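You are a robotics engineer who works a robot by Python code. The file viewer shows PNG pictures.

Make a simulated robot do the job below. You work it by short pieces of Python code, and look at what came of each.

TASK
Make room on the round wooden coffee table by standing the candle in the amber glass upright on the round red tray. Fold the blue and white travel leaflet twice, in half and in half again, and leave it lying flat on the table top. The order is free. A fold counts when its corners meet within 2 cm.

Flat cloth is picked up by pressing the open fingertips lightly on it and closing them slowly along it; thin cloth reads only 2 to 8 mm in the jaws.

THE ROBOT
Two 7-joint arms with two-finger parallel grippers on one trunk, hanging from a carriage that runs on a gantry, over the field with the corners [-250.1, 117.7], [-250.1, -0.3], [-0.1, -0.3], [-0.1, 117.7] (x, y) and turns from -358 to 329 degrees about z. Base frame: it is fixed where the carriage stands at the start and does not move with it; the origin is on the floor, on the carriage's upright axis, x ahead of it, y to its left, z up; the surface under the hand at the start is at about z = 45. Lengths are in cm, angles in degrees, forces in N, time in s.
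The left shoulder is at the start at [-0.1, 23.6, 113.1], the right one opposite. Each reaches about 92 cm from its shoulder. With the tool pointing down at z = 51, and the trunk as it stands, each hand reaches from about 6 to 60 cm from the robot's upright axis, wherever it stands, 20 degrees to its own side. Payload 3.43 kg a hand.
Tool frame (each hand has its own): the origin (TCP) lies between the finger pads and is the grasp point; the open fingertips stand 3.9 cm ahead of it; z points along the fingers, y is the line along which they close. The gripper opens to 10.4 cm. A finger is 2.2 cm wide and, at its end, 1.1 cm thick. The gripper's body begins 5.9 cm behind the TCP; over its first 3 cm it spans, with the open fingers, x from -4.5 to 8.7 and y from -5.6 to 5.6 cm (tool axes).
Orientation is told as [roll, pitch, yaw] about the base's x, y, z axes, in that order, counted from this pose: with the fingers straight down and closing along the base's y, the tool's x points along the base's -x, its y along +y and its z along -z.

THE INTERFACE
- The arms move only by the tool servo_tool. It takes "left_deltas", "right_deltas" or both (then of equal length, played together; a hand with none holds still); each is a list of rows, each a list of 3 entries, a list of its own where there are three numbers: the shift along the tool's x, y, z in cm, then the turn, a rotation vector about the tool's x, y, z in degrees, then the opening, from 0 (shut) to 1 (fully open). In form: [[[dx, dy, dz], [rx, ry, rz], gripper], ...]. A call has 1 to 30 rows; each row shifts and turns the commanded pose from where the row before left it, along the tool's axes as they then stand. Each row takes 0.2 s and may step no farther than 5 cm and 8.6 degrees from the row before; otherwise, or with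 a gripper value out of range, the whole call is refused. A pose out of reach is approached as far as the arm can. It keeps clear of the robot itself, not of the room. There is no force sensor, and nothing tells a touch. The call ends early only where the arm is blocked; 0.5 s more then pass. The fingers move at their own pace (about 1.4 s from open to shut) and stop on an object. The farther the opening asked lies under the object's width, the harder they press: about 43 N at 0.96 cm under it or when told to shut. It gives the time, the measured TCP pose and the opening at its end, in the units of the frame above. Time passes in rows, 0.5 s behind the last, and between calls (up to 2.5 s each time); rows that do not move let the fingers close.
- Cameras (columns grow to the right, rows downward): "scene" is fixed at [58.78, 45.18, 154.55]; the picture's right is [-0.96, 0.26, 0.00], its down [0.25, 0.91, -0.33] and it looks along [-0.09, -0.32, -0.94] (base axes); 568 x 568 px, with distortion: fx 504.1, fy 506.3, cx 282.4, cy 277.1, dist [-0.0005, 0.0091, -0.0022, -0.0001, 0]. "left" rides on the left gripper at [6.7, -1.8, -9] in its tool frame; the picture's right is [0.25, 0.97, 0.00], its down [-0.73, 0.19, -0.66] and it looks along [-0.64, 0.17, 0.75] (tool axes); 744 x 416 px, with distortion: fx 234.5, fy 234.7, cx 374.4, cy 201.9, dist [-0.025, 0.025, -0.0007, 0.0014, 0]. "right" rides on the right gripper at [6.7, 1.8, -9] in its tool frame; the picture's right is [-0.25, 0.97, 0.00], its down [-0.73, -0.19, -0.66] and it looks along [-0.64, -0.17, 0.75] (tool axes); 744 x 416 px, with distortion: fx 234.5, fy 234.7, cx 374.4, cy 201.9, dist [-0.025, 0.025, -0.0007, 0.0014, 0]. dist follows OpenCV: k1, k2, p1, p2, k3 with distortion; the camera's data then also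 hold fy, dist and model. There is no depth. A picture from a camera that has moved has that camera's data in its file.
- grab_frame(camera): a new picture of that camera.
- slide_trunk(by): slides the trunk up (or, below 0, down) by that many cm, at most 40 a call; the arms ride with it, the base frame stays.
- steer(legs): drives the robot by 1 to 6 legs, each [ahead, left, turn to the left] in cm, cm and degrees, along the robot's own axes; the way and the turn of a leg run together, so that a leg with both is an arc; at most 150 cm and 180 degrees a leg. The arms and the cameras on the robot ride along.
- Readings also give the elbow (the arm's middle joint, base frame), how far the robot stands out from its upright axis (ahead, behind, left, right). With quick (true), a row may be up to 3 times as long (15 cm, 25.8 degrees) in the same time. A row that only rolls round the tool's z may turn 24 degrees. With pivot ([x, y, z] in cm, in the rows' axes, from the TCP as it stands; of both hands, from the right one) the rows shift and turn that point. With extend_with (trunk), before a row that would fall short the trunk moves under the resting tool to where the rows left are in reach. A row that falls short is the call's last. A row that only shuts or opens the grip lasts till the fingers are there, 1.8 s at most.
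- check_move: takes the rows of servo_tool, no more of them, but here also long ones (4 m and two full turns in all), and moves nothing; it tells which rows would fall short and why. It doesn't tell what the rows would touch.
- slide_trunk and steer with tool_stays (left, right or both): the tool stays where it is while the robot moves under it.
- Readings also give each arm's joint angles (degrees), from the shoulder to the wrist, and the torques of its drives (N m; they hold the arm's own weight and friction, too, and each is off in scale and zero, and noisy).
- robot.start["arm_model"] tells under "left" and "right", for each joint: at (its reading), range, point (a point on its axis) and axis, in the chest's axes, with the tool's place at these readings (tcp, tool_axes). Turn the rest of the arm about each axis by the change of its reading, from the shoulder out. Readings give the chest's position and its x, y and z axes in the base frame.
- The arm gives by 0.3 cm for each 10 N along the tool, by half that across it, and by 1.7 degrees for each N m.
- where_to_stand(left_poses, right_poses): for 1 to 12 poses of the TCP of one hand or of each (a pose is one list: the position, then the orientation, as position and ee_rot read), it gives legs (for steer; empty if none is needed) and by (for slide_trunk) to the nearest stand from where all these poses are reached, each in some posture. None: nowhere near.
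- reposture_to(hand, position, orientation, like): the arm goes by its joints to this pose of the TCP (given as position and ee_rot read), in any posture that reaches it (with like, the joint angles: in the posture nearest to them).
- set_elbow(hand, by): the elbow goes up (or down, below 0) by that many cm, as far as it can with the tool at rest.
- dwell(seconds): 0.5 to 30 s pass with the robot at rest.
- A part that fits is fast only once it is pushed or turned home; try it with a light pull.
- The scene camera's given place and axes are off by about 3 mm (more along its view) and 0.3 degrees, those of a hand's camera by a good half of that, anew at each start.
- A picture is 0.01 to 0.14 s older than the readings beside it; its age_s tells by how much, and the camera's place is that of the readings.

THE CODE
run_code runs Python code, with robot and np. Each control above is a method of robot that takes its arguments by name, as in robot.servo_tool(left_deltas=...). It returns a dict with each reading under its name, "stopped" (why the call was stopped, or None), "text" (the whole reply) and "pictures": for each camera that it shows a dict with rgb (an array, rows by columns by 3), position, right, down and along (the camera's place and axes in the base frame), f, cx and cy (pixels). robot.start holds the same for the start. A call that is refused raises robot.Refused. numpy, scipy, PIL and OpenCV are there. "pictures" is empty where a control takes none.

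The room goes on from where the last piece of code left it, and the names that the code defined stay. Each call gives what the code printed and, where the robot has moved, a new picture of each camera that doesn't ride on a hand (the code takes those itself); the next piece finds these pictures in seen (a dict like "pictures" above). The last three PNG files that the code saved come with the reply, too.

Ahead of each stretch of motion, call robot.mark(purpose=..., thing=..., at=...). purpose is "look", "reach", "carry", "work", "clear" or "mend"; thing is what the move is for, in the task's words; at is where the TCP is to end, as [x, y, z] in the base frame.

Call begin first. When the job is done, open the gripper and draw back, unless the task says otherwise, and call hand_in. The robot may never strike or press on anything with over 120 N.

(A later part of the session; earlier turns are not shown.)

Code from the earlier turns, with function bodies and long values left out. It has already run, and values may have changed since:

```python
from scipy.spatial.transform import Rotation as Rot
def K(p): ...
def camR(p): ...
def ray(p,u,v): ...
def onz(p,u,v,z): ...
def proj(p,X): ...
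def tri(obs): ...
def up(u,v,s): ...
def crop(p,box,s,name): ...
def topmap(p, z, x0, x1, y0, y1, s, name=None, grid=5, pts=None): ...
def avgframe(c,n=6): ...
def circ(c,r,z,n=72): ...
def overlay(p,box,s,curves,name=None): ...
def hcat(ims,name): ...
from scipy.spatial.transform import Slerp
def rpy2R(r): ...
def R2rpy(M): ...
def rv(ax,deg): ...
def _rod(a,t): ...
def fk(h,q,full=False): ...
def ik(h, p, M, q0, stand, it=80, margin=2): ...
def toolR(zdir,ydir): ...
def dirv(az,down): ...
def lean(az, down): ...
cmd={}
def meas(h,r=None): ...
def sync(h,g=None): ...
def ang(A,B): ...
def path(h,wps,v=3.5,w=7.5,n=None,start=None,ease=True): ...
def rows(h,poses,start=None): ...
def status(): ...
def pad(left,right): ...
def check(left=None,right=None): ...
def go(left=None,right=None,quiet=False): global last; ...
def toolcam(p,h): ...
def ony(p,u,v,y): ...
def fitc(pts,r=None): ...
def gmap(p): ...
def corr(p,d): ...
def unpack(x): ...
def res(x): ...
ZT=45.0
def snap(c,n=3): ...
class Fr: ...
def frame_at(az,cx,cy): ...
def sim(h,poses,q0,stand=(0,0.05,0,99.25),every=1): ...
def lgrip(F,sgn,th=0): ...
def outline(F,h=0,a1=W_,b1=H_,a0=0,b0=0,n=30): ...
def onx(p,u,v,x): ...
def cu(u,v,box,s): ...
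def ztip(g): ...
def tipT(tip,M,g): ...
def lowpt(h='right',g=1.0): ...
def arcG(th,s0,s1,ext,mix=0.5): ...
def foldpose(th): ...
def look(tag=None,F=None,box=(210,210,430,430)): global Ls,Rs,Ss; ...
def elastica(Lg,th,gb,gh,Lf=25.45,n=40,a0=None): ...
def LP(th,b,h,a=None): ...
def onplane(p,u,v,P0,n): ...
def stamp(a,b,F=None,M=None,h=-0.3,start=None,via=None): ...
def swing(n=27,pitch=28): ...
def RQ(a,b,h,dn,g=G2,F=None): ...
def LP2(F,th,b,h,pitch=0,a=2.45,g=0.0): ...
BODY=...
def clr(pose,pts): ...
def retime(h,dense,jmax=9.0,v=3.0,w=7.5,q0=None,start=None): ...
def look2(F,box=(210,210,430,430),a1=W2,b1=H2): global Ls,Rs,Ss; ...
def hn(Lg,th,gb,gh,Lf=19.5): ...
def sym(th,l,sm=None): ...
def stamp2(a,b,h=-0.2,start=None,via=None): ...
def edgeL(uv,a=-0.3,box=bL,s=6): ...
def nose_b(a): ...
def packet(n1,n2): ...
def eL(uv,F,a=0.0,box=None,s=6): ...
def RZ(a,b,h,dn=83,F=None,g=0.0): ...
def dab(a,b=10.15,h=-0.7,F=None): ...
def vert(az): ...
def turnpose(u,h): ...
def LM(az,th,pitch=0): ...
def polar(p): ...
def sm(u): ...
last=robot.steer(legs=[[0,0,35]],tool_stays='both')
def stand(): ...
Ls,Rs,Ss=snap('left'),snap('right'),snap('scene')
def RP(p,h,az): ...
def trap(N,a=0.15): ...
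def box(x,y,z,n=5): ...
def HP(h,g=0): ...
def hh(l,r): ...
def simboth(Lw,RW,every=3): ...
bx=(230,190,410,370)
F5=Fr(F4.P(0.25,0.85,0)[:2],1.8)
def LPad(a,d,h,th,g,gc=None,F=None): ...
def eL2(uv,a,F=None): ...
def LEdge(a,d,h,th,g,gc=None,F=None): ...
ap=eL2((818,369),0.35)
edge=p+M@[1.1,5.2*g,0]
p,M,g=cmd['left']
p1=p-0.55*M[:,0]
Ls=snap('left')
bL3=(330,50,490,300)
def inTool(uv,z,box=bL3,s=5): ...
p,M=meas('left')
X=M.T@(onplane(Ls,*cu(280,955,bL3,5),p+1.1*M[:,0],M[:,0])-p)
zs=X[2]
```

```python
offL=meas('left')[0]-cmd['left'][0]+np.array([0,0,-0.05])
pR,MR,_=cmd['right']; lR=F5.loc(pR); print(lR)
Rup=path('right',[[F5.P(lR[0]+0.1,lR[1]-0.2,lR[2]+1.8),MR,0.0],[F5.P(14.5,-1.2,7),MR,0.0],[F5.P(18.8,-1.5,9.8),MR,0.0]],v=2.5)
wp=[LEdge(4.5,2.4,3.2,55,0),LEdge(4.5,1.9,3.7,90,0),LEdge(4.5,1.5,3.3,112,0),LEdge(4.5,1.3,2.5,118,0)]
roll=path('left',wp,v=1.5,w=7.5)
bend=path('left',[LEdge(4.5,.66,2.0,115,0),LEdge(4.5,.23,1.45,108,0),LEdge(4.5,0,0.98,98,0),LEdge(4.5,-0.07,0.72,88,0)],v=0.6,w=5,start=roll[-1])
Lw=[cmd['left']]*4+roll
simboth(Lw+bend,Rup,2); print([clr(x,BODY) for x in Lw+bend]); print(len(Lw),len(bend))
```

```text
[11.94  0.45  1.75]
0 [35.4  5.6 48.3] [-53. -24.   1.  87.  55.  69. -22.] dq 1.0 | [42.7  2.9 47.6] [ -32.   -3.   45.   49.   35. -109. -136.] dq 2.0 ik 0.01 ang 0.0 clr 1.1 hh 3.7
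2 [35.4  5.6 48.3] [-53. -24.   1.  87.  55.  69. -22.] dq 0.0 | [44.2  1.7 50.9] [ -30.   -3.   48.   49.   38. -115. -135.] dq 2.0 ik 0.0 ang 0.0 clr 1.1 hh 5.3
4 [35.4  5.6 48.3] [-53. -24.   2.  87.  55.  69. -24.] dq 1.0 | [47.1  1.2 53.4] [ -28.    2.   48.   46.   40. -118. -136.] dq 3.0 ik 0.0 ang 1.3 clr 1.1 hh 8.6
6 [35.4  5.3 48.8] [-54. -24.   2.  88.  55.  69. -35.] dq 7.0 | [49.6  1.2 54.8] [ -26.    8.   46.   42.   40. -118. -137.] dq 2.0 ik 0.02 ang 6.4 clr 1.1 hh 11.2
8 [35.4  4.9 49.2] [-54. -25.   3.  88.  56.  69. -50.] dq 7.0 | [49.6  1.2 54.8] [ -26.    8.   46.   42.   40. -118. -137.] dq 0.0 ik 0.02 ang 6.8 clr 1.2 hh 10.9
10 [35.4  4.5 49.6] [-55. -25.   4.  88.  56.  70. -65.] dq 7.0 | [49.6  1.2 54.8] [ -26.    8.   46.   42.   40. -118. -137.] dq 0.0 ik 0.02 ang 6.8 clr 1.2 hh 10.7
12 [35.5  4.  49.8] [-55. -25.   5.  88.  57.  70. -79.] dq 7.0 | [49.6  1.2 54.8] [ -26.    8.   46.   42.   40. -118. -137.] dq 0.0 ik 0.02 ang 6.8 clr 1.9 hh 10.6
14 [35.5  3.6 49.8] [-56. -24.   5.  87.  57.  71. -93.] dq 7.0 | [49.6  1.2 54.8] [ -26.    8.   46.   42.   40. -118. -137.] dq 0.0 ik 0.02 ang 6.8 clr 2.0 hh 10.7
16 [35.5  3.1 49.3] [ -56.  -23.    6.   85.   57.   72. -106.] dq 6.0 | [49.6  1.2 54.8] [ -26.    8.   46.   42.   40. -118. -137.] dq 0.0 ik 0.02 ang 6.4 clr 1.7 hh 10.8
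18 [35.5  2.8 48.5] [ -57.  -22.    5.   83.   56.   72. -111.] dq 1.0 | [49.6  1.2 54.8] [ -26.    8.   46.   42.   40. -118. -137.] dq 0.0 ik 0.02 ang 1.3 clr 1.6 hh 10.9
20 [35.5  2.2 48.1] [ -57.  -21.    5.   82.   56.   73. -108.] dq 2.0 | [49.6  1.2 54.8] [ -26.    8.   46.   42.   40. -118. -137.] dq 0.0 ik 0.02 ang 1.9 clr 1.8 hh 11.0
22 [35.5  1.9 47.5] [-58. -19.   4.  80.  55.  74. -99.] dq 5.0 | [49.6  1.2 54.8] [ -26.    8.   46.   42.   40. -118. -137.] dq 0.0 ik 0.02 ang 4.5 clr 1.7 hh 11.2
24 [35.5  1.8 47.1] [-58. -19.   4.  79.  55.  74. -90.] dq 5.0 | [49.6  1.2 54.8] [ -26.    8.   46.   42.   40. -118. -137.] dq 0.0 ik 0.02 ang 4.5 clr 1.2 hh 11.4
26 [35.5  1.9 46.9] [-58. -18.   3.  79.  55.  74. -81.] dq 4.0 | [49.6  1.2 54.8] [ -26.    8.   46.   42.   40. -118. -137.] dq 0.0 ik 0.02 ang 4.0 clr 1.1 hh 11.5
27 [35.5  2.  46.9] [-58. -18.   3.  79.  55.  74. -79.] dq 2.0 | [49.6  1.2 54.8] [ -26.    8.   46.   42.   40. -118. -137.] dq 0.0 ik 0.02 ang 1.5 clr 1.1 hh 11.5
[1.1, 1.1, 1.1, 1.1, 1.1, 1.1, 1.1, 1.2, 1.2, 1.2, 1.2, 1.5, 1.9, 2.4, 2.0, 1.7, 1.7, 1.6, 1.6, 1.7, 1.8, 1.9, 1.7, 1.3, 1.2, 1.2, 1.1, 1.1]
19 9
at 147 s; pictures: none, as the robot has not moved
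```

```python
robot.mark(purpose='mend',thing='travel leaflet: tip it onto its fold to overbend the flap',at=[float(v) for v in roll[-1][0]])
r=go(left=Lw,right=Rup)
def look3():
    global Ls,Rs,Ss
    Ls,Rs,Ss=snap('left'),snap('right'),snap('scene')
    overlay(Ls,(300,50,560,300),4,[],'a.png'); overlay(Rs,(0,0,744,330),2,[],'b.png'); overlay(Ss,bx,5,[],'c.png')
look3()
```

```text
left pos [35.18  2.91 48.45] err [-0.32  0.13 -0.07] rot err [-0.11  0.32  0.28] open 0.15 q [-57.2, -23.2, 6.7, 82.4, 56.3, 73.1, -110.9] tau [-0.27, 4.06, 8.68, 8.45, -0.94, 0.17, -0.01]
right pos [49.83  1.16 54.72] err [ 0.25 -0.03 -0.08] rot err [-0.18 -0.08  0.1 ] open 0.0 q [-26.4, 9.0, 45.1, 41.3, 39.3, -117.3, -137.4] tau [0.56, 15.07, 21.05, 12.98, -0.04, 0.03, -0.08]
t 151.7 chest [-0.13, 0.03, 98.73] stopped None
at 152 s; pictures: scene, a.png, b.png, c.png
```

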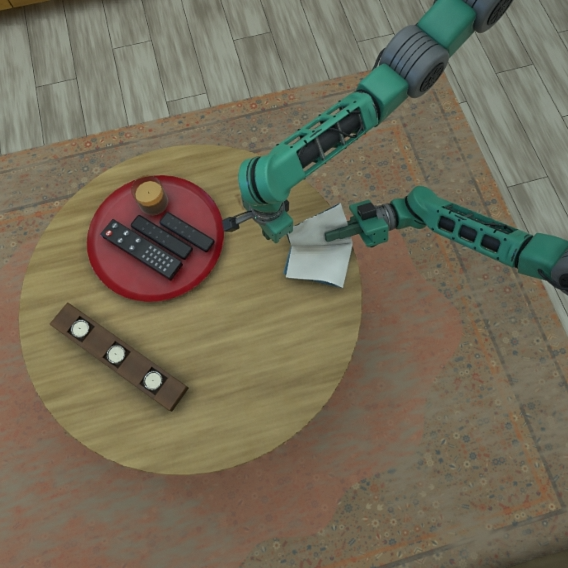

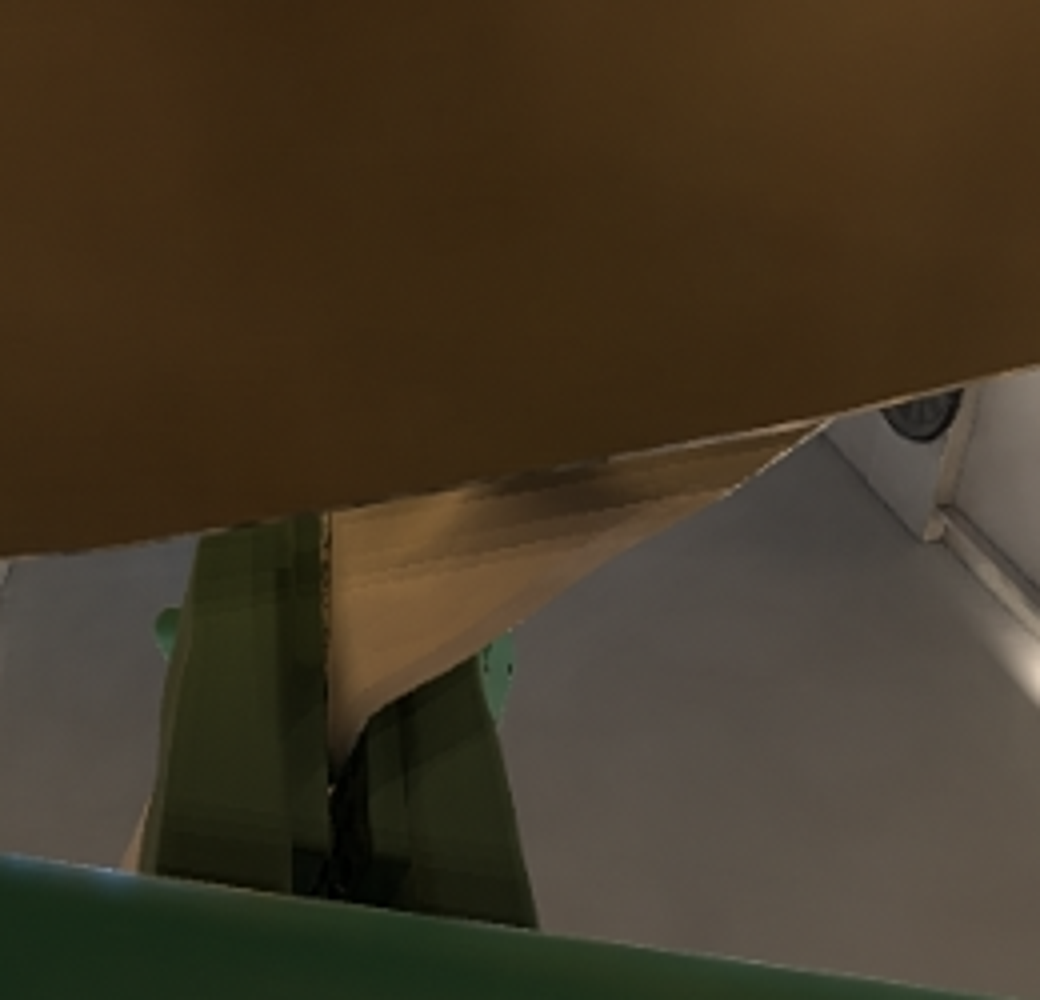

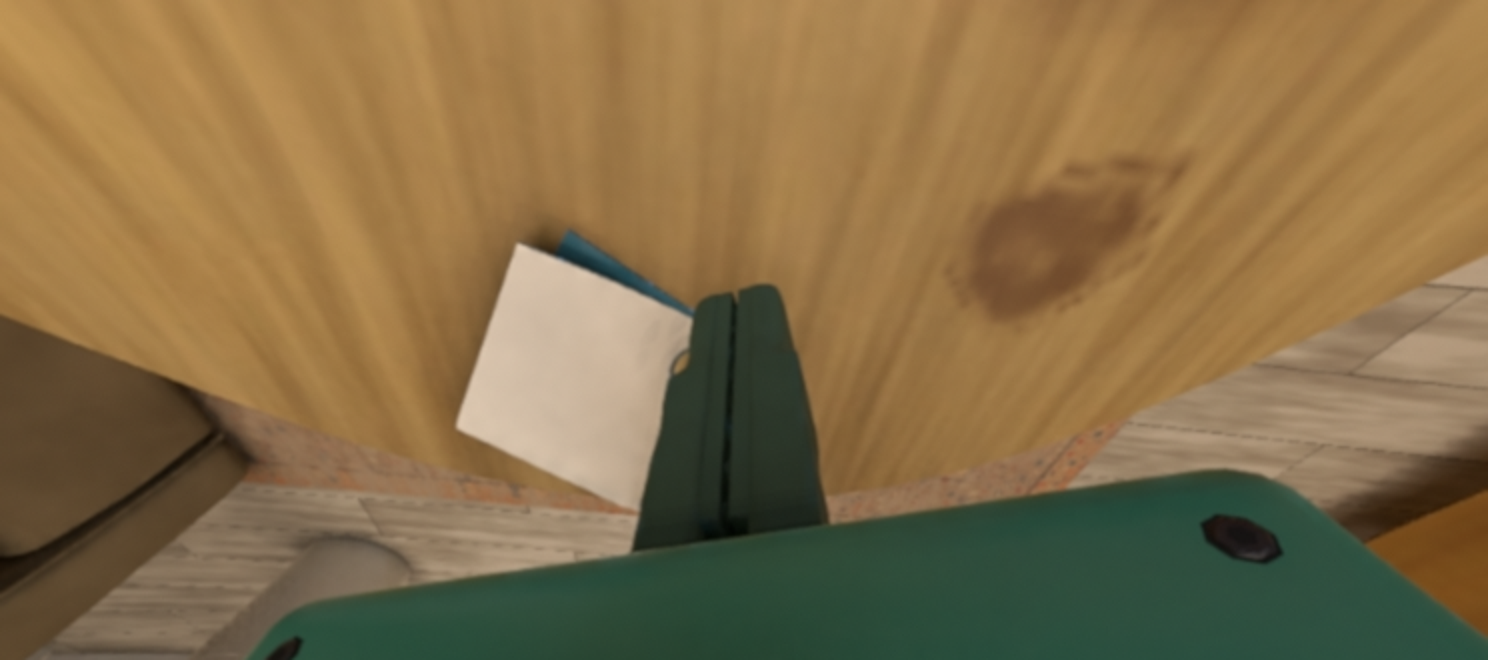

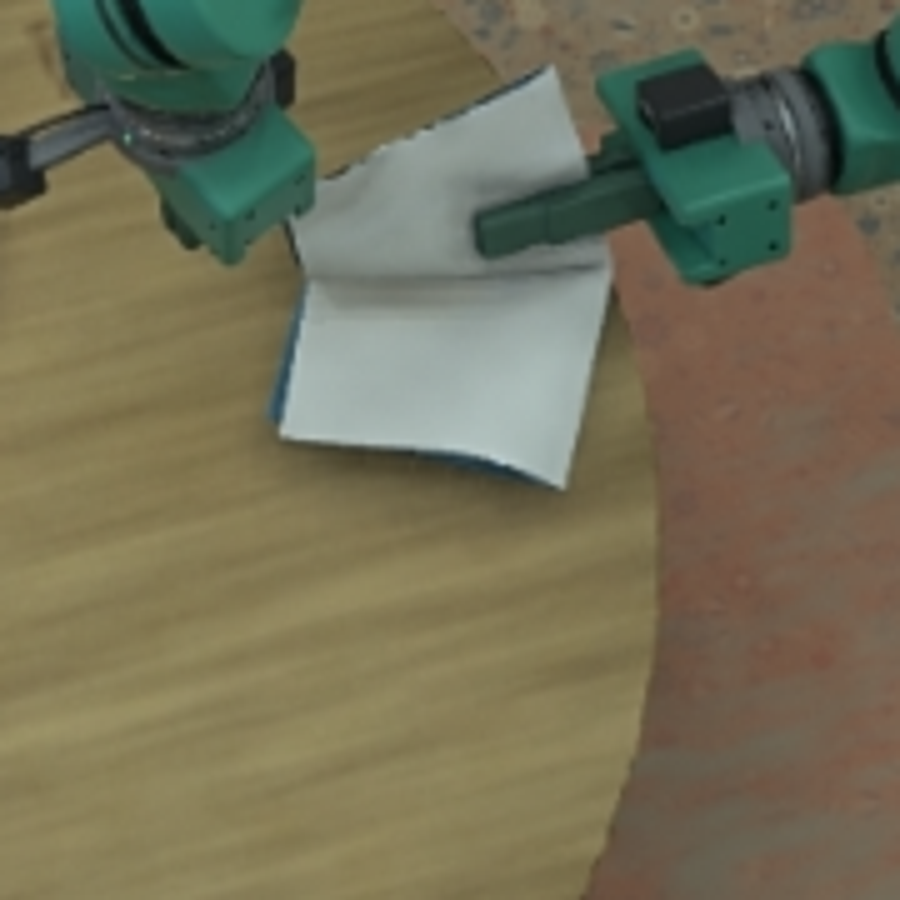

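```python
bL4=(300,50,560,300)
def rayline(uv,hs,box=bx,s=5): return np.array([onz(Ss,*cu(*uv,box,s),ZT+h) for h in hs])
hs=np.arange(0,3.1,0.5)
im=overlay(Ls,bL4,4,[rayline((610,266),hs),rayline((565,489),np.arange(0,8,1.)),rayline((597,330),hs)],'a.png')
print(F5.loc(rayline((610,266),[0])[0]),F5.loc(rayline((610,266),[2])[0]),F5.loc(rayline((305,283),[0.2])[0]))
for nm,a,b in [('bottom spine corner',(565,489),(457,427)),('bottom inner leaf corner',(280,437),(518,243)),('bottom outer leaf corner',(268,420),(569,230))]:
    X,e=tri([(Ss,*cu(*a,bx,5)),(Rs,*up(*b,2))]); print(nm,F5.loc(X),e)
p,M=meas('left')
for uv in [(335,785),(370,715),(480,650),(600,575),(720,495),(830,425)]:
    X=inTool(uv,-4.15,bL4,4); print(uv,X,F5.loc(p+M@X))
overlay(Ss,(270,190,380,300),9,[],'c.png')
```

```text
[0.27 3.16 0.  ] [0.8  3.87 2.  ] [14.29 -0.24  0.2 ]
bottom spine corner [ 6.19 13.08  0.09] [0.24, 0.24]
bottom inner leaf corner [17.9   7.08  1.32] [0.1, 0.1]
bottom outer leaf corner [18.    5.62 -0.2 ] [0.08, 0.08]
(335, 785) [ 0.88  0.22 -4.15] [0.3  1.26 2.8 ]
(370, 715) [ 1.8   0.24 -4.15] [0.3  1.71 2.  ]
(480, 650) [ 2.68  0.82 -4.15] [0.29 2.64 1.49]
(600, 575) [ 3.56  1.36 -4.15] [0.28 3.52 0.97]
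(720, 495) [ 4.36  1.81 -4.15] [0.28 4.3  0.47]
(830, 425) [ 4.99  2.19 -4.15] [0.27 4.92 0.09]
at 152 s; pictures: a.png, c.png
```

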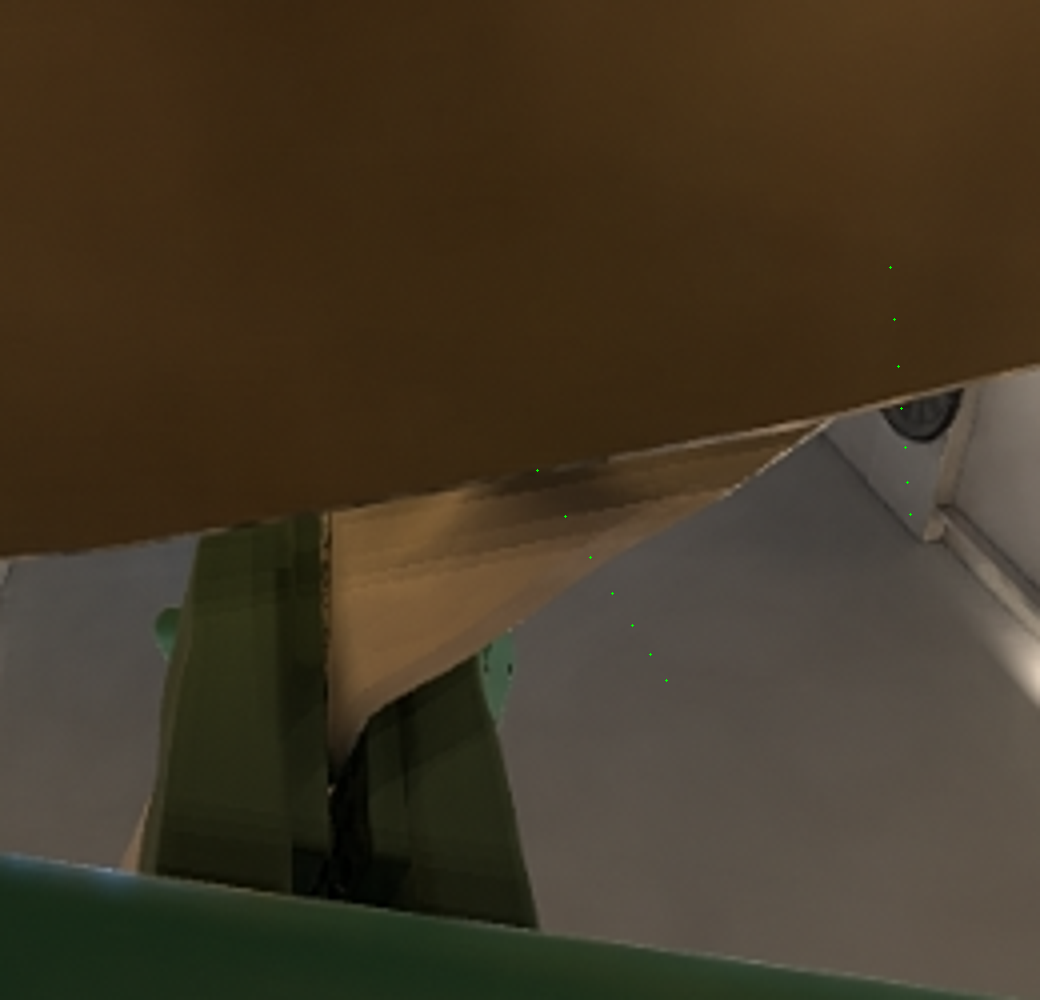

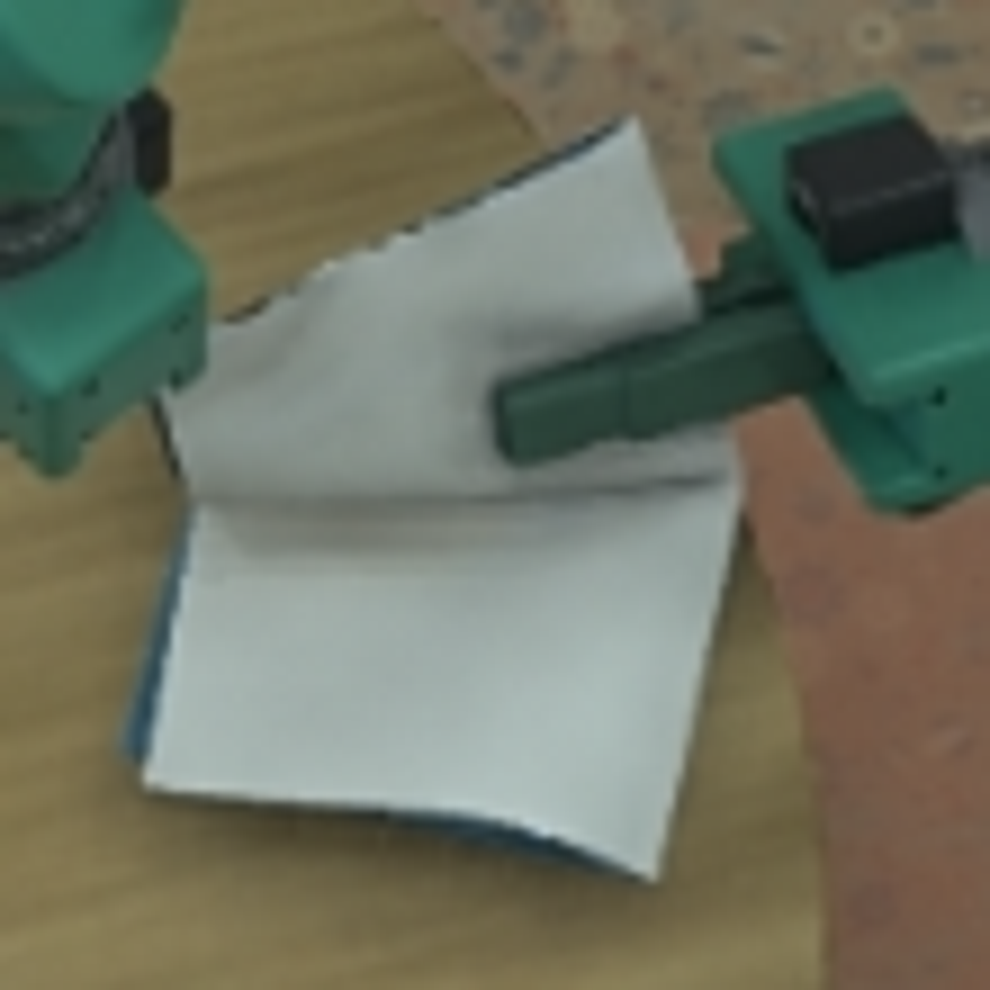

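```python
back=path('left',[LEdge(4.5,1.8,3.1,88,0),LEdge(4.5,2.3,2.9,55,0),LEdge(4.5,2.5,2.4,35,0)],v=1.5,w=7.5)
print([clr(x,BODY) for x in back])
robot.mark(purpose='mend',thing='travel leaflet: roll the flap back over the lower half',at=[float(v) for v in back[-1][0]])
r=go(left=back); look3()
```

```text
[1.6, 1.7, 1.7, 1.8, 2.0, 1.6, 1.3, 1.2, 1.2, 1.2, 1.2, 1.1, 1.1, 1.1, 1.1]
left pos [34.93  5.71 47.96] err [-0.49  0.32 -0.12] rot err [0.19 0.25 0.07] open 0.15 q [-53.7, -24.8, 3.4, 85.8, 54.5, 69.5, -24.2] tau [-0.3, 3.31, 8.55, 9.19, -0.94, 0.18, 0.0]
right pos [49.84  1.15 54.71] err [ 0.26 -0.04 -0.09] rot err [-0.18 -0.08  0.1 ] open 0.0 q [-26.4, 9.0, 45.1, 41.3, 39.3, -117.2, -137.4] tau [0.06, 14.88, 21.41, 12.9, -0.01, -0.02, 0.08]
t 155.1 chest [-0.13, 0.02, 98.73] stopped None
at 155 s; pictures: scene, a.png, b.png, c.png
```

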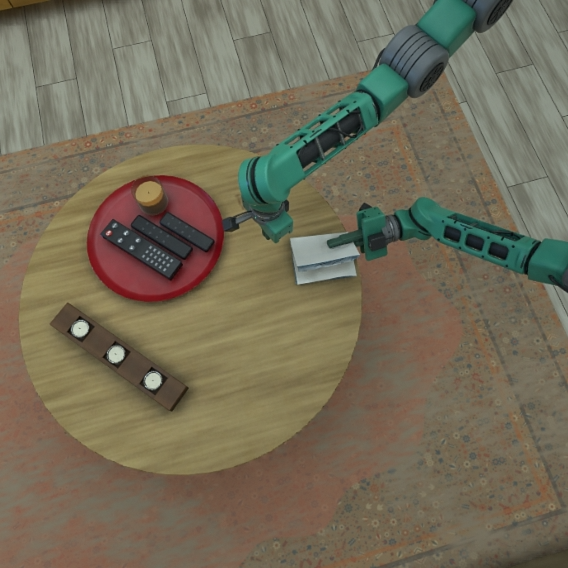

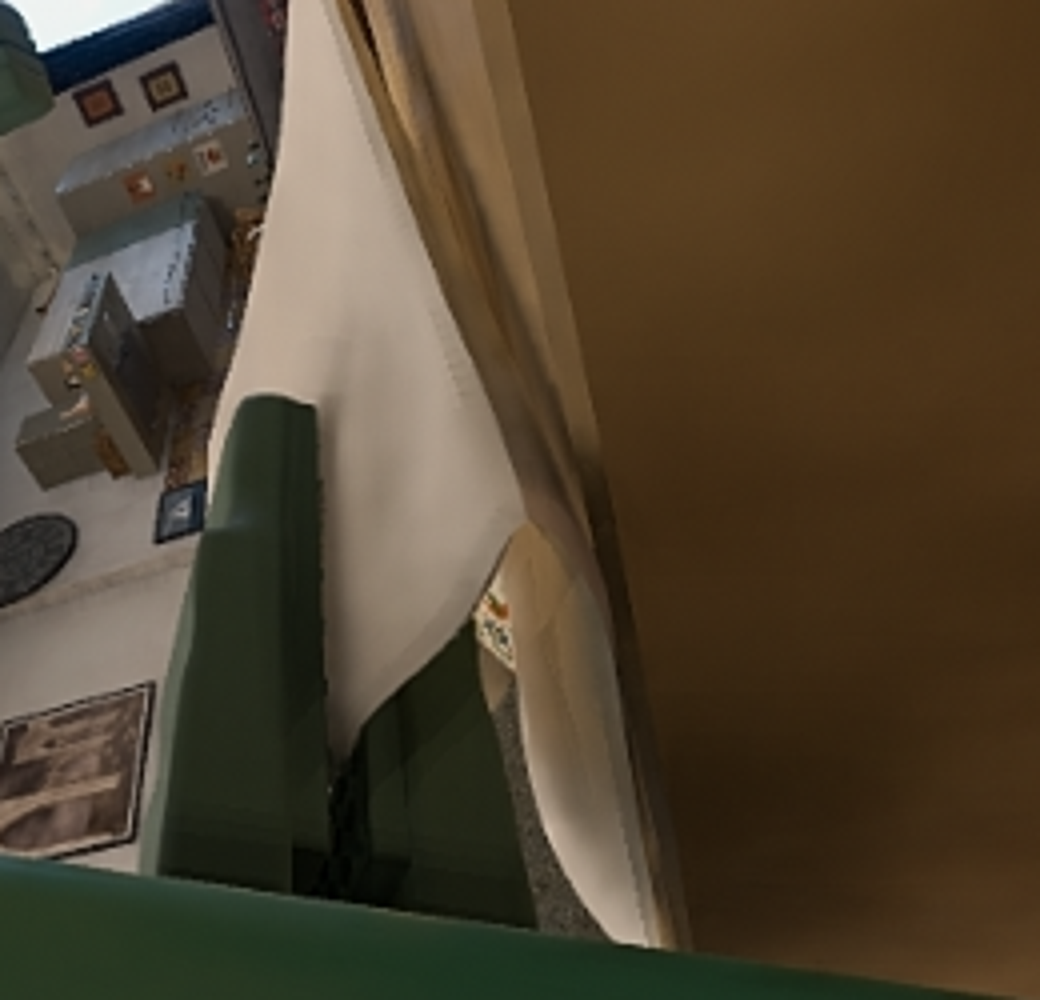

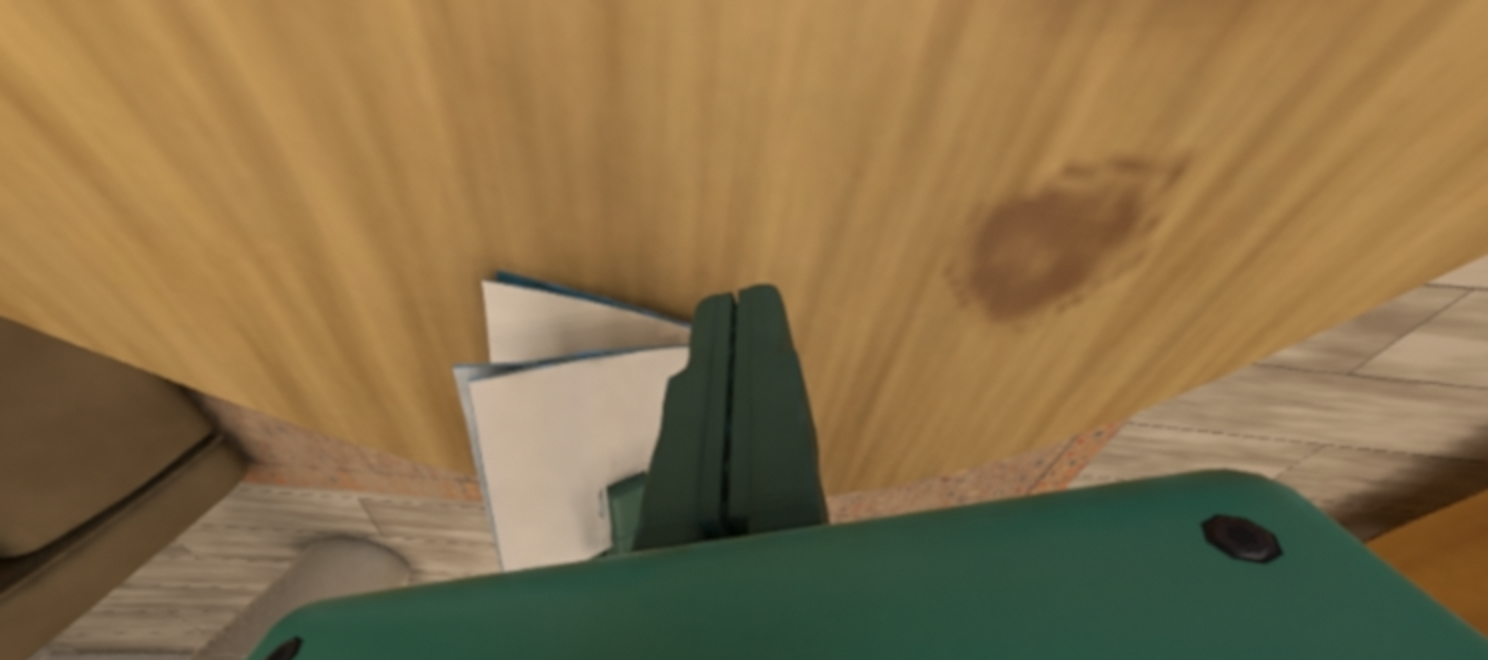

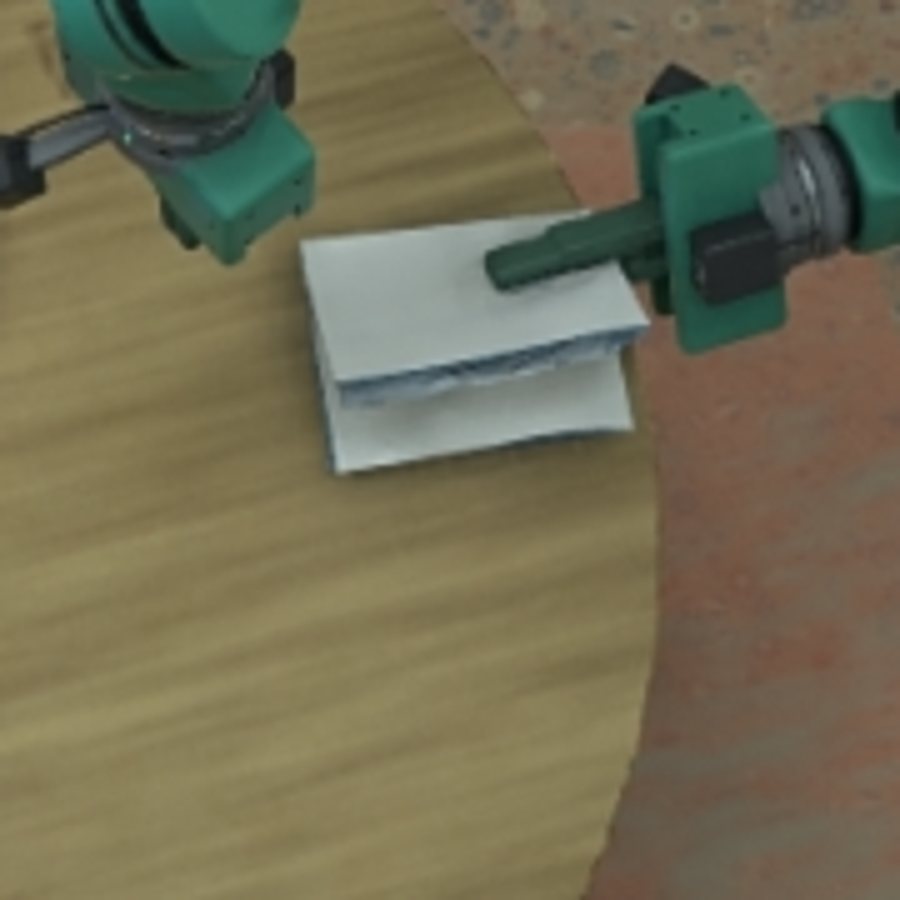

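```python
p,M=meas('left')
for nm,a,b in [('flap outer corner',(337,381),(472,380)),('flap inner corner',(341,405),(454,366)),('bottom inner leaf corner',(338,473),(483,281)),('bottom outer leaf corner',(333,470),(499,272))]:
    X,e=tri([(Ss,*cu(*a,bx,5)),(Rs,*up(*b,2))]); print(nm,F5.loc(X),e,'tool',M.T@(X-p))
for nm,uv,h in [('apex far',(302,241),0.3),('apex spine',(590,212),0.5),('bottom spine corner',(634,428),0.2)]:
    X=onz(Ss,*cu(*uv,bx,5),ZT+h); print(nm,F5.loc(X),'tool',M.T@(X-p))
X=onplane(Ss,*cu(648,325,bx,5),p,M[:,1]); print('flap spine corner (in pad plane)',F5.loc(X),M.T@(X-p))
X=M.T@(onplane(Ls,*cu(340,765,bL4,4),p+1.1*M[:,0],M[:,0])-p); print('spine at pad edge',X)
for uv in [(340,765),(370,715),(475,615),(525,520),(600,590),(640,870)]:
    Y=inTool(uv,X[2],bL4,4); print(uv,Y,F5.loc(p+M@Y))
overlay(Ls,(0,0,744,330),2,[],'a.png'); overlay(Ss,(270,210,380,300),9,[],'c.png')
```

```text
flap outer corner [15.35  7.13  6.53] [0.16, 0.16] tool [-5.05 -0.86 11.04]
flap inner corner [15.41  7.99  5.91] [0.12, 0.12] tool [-5.4   0.15 11.1 ]
bottom inner leaf corner [15.76  9.24  0.52] [0.05, 0.05] tool [-3.31  5.27 11.48]
bottom outer leaf corner [15.87  8.83 -0.18] [0.07, 0.07] tool [-2.58  5.6  11.59]
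apex far [13.79 -2.28  0.3 ] tool [ 6.23 -1.19  9.5 ]
apex spine [0.37 0.46 0.5 ] tool [ 3.89  0.29 -3.92]
bottom spine corner [ 2.   11.12  0.2 ] tool [-4.65  6.67 -2.28]
flap spine corner (in pad plane) [1.39 8.65 6.62] [-6.33 -0.   -2.92]
spine at pad edge [ 1.1   0.19 -4.04]
(340, 765) [ 1.1   0.19 -4.04] [0.26 2.69 2.19]
(370, 715) [ 1.75  0.25 -4.04] [0.26 2.19 1.76]
(475, 615) [ 2.95  0.66 -4.04] [0.26 1.44 0.73]
(525, 520) [ 3.82  0.67 -4.04] [0.25 0.74 0.23]
(600, 590) [ 3.4   1.42 -4.04] [ 0.25  1.52 -0.14]
(640, 870) [ 0.35  3.37 -4.04] [0.25 5.14 0.02]
at 155 s; pictures: a.png, c.png
```

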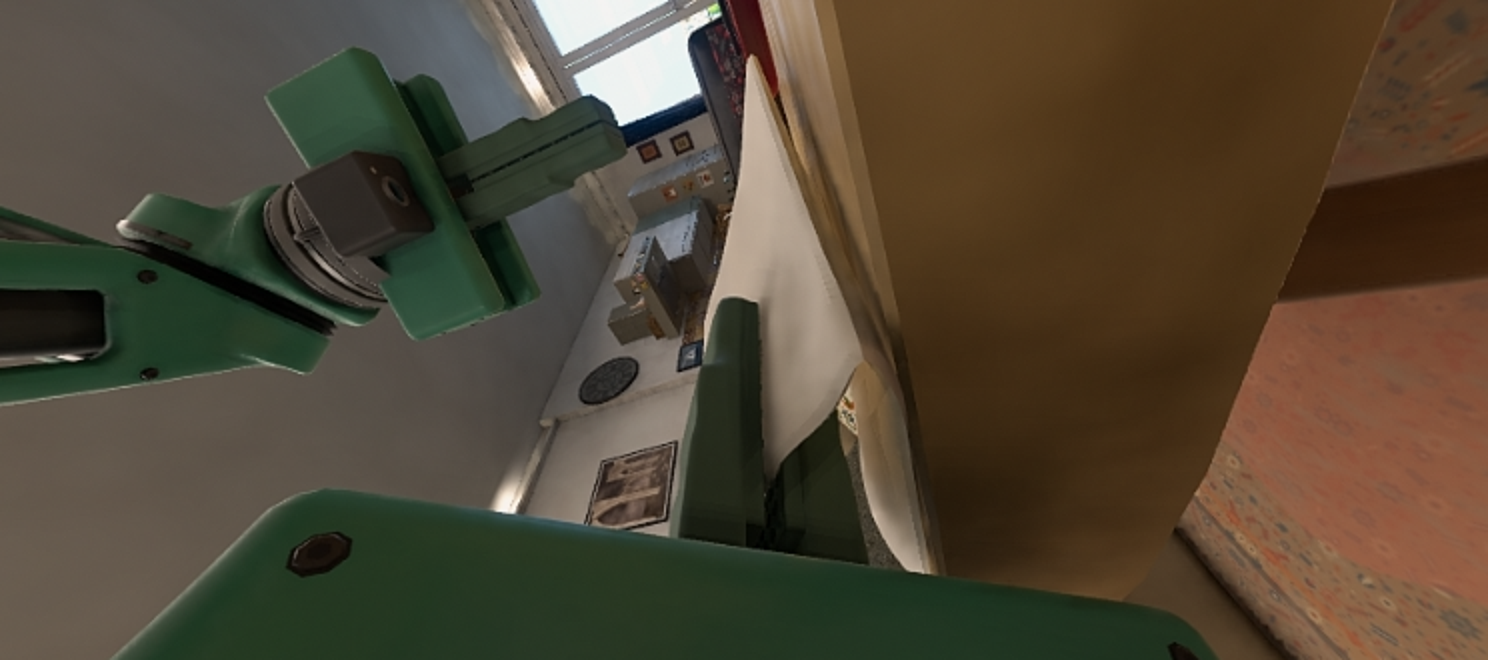

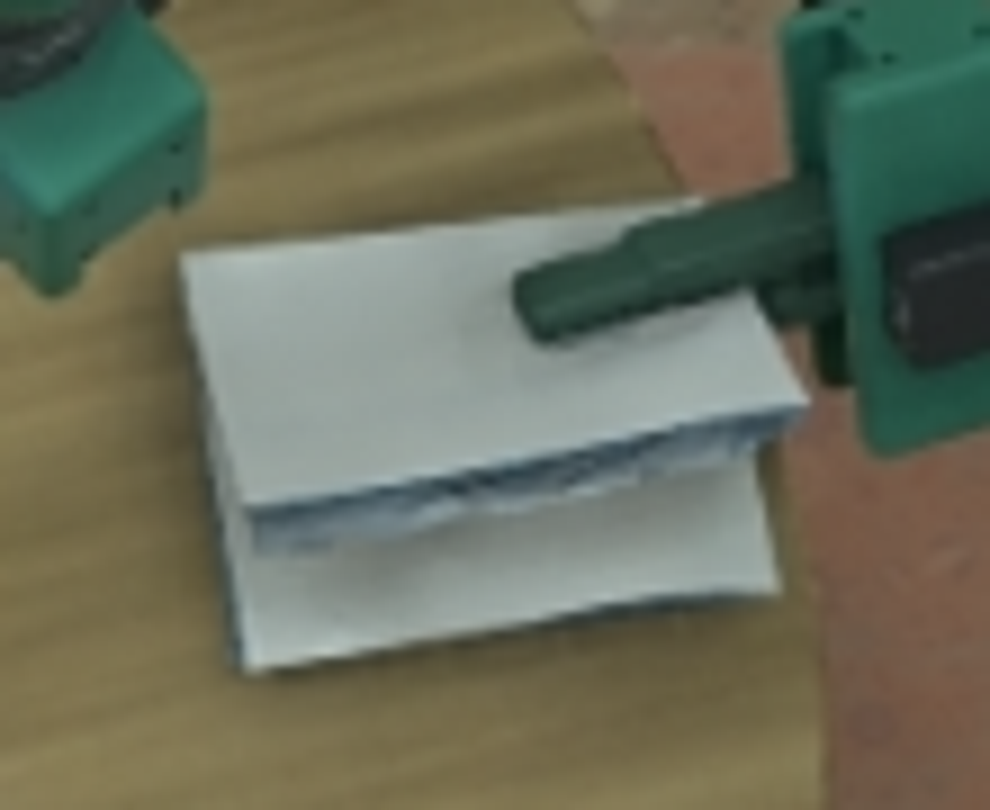

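```python
offR=meas('right')[0]-cmd['right'][0]; offR[2]=-0.08
O=F5.P(0.4,0.45,0)[:2]
def PinB(az,a,d,h,tilt=15):
    F=Fr(O,az); M=rv(F.e1,-tilt)@vert(az+180); s=np.sign(M[:,1]@F.e2)
    return [F.P(a,d,h)-2.05*M[:,2]-s*0.9*M[:,1]-offR,M,0.0]
azb=F5.az-10
pR,MR,_=cmd['right']; Mh=PinB(azb,5,10,0)[1]; frR=Slerp([0,1],Rot.from_matrix([MR,Mh]))
toPin=path('right',[[F5.P(16.5,7.5,11.0),frR(.45).as_matrix(),0.0],PinB(azb,7.5,13.8,6.0),PinB(azb,5.2,11.3,2.0),PinB(azb,5,10.15,0.9)],v=3.0)+[PinB(azb,5,10.1,h) for h in(0.2,-0.25)]
sq=[PinB(azb+10.3*u,5,10.1,-0.25) for u in trap(5,.3)]
simboth(None,toPin+sq,1)
# distance from the flap's free edge to the right fingers / body
fe=np.array([F5.P(*(np.array([1.4,9.0,6.4])*(1-u)+np.array([15.4,8.0,6.2])*u)) for u in np.linspace(0,1,15)])
print([round(float(np.linalg.norm((x[0]+HP('right')@x[1].T)[:,None]-fe[None],axis=2).min()),1) for x in toPin])
```

```text
0 [35.4  5.4 48.1] [-53. -24.   3.  86.  54.  69. -24.] dq 1.0 | [49.5  2.  55. ] [ -27.    9.   45.   41.   39. -118. -135.] dq 3.0 ik 0.01 ang 1.2 clr 1.1 hh 11.3
1 [35.4  5.4 48.1] [-53. -24.   3.  86.  54.  69. -24.] dq 0.0 | [49.2  4.4 55.6] [ -30.   13.   45.   38.   38. -118. -129.] dq 6.0 ik 0.0 ang 3.6 clr 1.1 hh 10.9
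2 [35.4  5.4 48.1] [-53. -24.   3.  86.  54.  69. -24.] dq 0.0 | [48.4  7.1 55.9] [ -34.   16.   44.   34.   37. -119. -121.] dq 7.0 ik 0.0 ang 4.5 clr 1.1 hh 10.6
3 [35.4  5.4 48.1] [-53. -24.   3.  86.  54.  69. -24.] dq 0.0 | [47.4  9.4 56. ] [ -36.   19.   43.   31.   35. -119. -114.] dq 7.0 ik 0.0 ang 4.5 clr 1.1 hh 10.3
4 [35.4  5.4 48.1] [-53. -24.   3.  86.  54.  69. -24.] dq 0.0 | [46.  11.4 55.8] [ -39.   22.   42.   28.   34. -120. -106.] dq 8.0 ik 0.0 ang 5.4 clr 1.1 hh 9.6
5 [35.4  5.4 48.1] [-53. -24.   3.  86.  54.  69. -24.] dq 0.0 | [43.7 13.3 55.1] [ -43.   23.   41.   25.   34. -121.  -97.] dq 9.0 ik 0.0 ang 6.0 clr 1.1 hh 8.6
6 [35.4  5.4 48.1] [-53. -24.   3.  86.  54.  69. -24.] dq 0.0 | [41.3 14.6 54. ] [ -46.   24.   41.   23.   33. -121.  -88.] dq 9.0 ik 0.0 ang 6.0 clr 1.1 hh 7.9
7 [35.4  5.4 48.1] [-53. -24.   3.  86.  54.  69. -24.] dq 0.0 | [39.5 14.7 52.6] [ -47.   22.   41.   22.   33. -121.  -83.] dq 5.0 ik 0.0 ang 3.3 clr 1.1 hh 6.8
8 [35.4  5.4 48.1] [-53. -24.   3.  86.  54.  69. -24.] dq 0.0 | [38.1 13.4 50.3] [ -47.   17.   43.   25.   32. -120.  -84.] dq 6.0 ik 0.0 ang 0.0 clr 1.1 hh 4.6
9 [35.4  5.4 48.1] [-53. -24.   3.  86.  54.  69. -24.] dq 0.0 | [37.4 12.1 48.7] [ -47.   13.   44.   27.   32. -118.  -85.] dq 4.0 ik 0.0 ang 0.0 clr 1.1 hh 3.1
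10 [35.4  5.4 48.1] [-53. -24.   3.  86.  54.  69. -24.] dq 0.0 | [37.2 11.6 48.2] [ -47.   12.   44.   28.   31. -118.  -85.] dq 1.0 ik 0.01 ang 0.0 clr 1.1 hh 2.7
11 [35.4  5.4 48.1] [-53. -24.   3.  86.  54.  69. -24.] dq 0.0 | [37.2 11.5 47.5] [ -47.   12.   43.   28.   31. -117.  -86.] dq 1.0 ik 0.01 ang 0.0 clr 1.1 hh 3.0
12 [35.4  5.4 48.1] [-53. -24.   3.  86.  54.  69. -24.] dq 0.0 | [37.2 11.5 47. ] [ -47.   13.   42.   27.   30. -116.  -86.] dq 1.0 ik 0.0 ang 0.0 clr 1.1 hh 3.1
13 [35.4  5.4 48.1] [-53. -24.   3.  86.  54.  69. -24.] dq 0.0 | [37.1 11.6 47. ] [ -47.   12.   42.   28.   30. -116.  -87.] dq 1.0 ik 0.0 ang 1.0 clr 1.1 hh 3.1
14 [35.4  5.4 48.1] [-53. -24.   3.  86.  54.  69. -24.] dq 0.0 | [36.6 11.9 47. ] [ -48.   11.   42.   29.   29. -116.  -89.] dq 2.0 ik 0.01 ang 2.7 clr 1.1 hh 2.9
15 [35.4  5.4 48.1] [-53. -24.   3.  86.  54.  69. -24.] dq 0.0 | [36.1 12.2 47. ] [ -49.   11.   43.   29.   29. -116.  -91.] dq 2.0 ik 0.01 ang 2.9 clr 1.1 hh 2.7
16 [35.4  5.4 48.1] [-53. -24.   3.  86.  54.  69. -24.] dq 0.0 | [35.7 12.4 47. ] [ -49.   10.   43.   30.   29. -116.  -93.] dq 2.0 ik 0.01 ang 2.7 clr 1.1 hh 2.5
17 [35.4  5.4 48.1] [-53. -24.   3.  86.  54.  69. -24.] dq 0.0 | [35.5 12.5 47. ] [ -50.    9.   43.   31.   28. -116.  -94.] dq 1.0 ik 0.0 ang 1.0 clr 1.1 hh 2.5
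[8.1, 6.0, 3.8, 2.6, 2.7, 2.3, 2.2, 1.9, 1.2, 0.9, 0.2, 0.6, 1.1]
at 155 s; pictures: none, as the robot has not moved
```

```python
def PinB(az,a,d,h,tilt=18):
    F=Fr(O,az); M=rv(F.e1,-tilt)@vert(az+180); s=np.sign(M[:,1]@F.e2)
    return [F.P(a,d,h)-2.05*M[:,2]-s*0.9*M[:,1]-offR,M,0.0]
Mh=PinB(azb,5,10,0)[1]; frR=Slerp([0,1],Rot.from_matrix([MR,Mh]))
toPin=path('right',[[F5.P(16.5,7.5,11.0),frR(.4).as_matrix(),0.0],PinB(azb,7.5,13.2,5.5),PinB(azb,5.2,11.3,2.0),PinB(azb,5,10.45,0.9)],v=3.0)+[PinB(azb,5,10.2,h) for h in(0.2,-0.25)]
sq=[PinB(azb+10.3*u,5,10.2,-0.25) for u in trap(5,.3)]
print([round(float(np.linalg.norm((x[0]+HP('right')@x[1].T)[:,None]-fe[None],axis=2).min()),1) for x in toPin], min(hh(cmd['left'],x) for x in toPin+sq))
rc=check(None,toPin+sq)
if 'every row' in rc['text']:
    robot.mark(purpose='mend',thing='travel leaflet: pin its lower half',at=[float(v) for v in toPin[-1][0]])
    r=go(right=toPin); look3()
```

```text
[8.1, 6.1, 3.9, 2.7, 2.6, 2.2, 1.7, 1.5, 1.3, 1.3, 0.7, 0.7, 1.1] 2.9
every row is in reach
left pos [34.92  5.7  47.96] err [-0.5   0.31 -0.12] rot err [0.19 0.17 0.02] open 0.15 q [-53.7, -25.0, 3.5, 86.1, 54.6, 69.5, -24.5] tau [-0.31, 4.16, 8.43, 8.89, -1.11, 0.25, 0.09]
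right pos [37.42 11.89 47.4 ] err [0.18 0.14 0.34] rot err [-0.03 -0.2  -0.2 ] open 0.0 q [-47.5, 17.2, 39.4, 24.3, 29.6, -117.9, -84.1] tau [-0.59, 13.64, 18.03, 9.86, -0.06, 0.25, 0.08]
t 158.1 chest [-0.0, -0.01, 98.53] stopped None
at 158 s; pictures: scene, a.png, b.png, c.png
```

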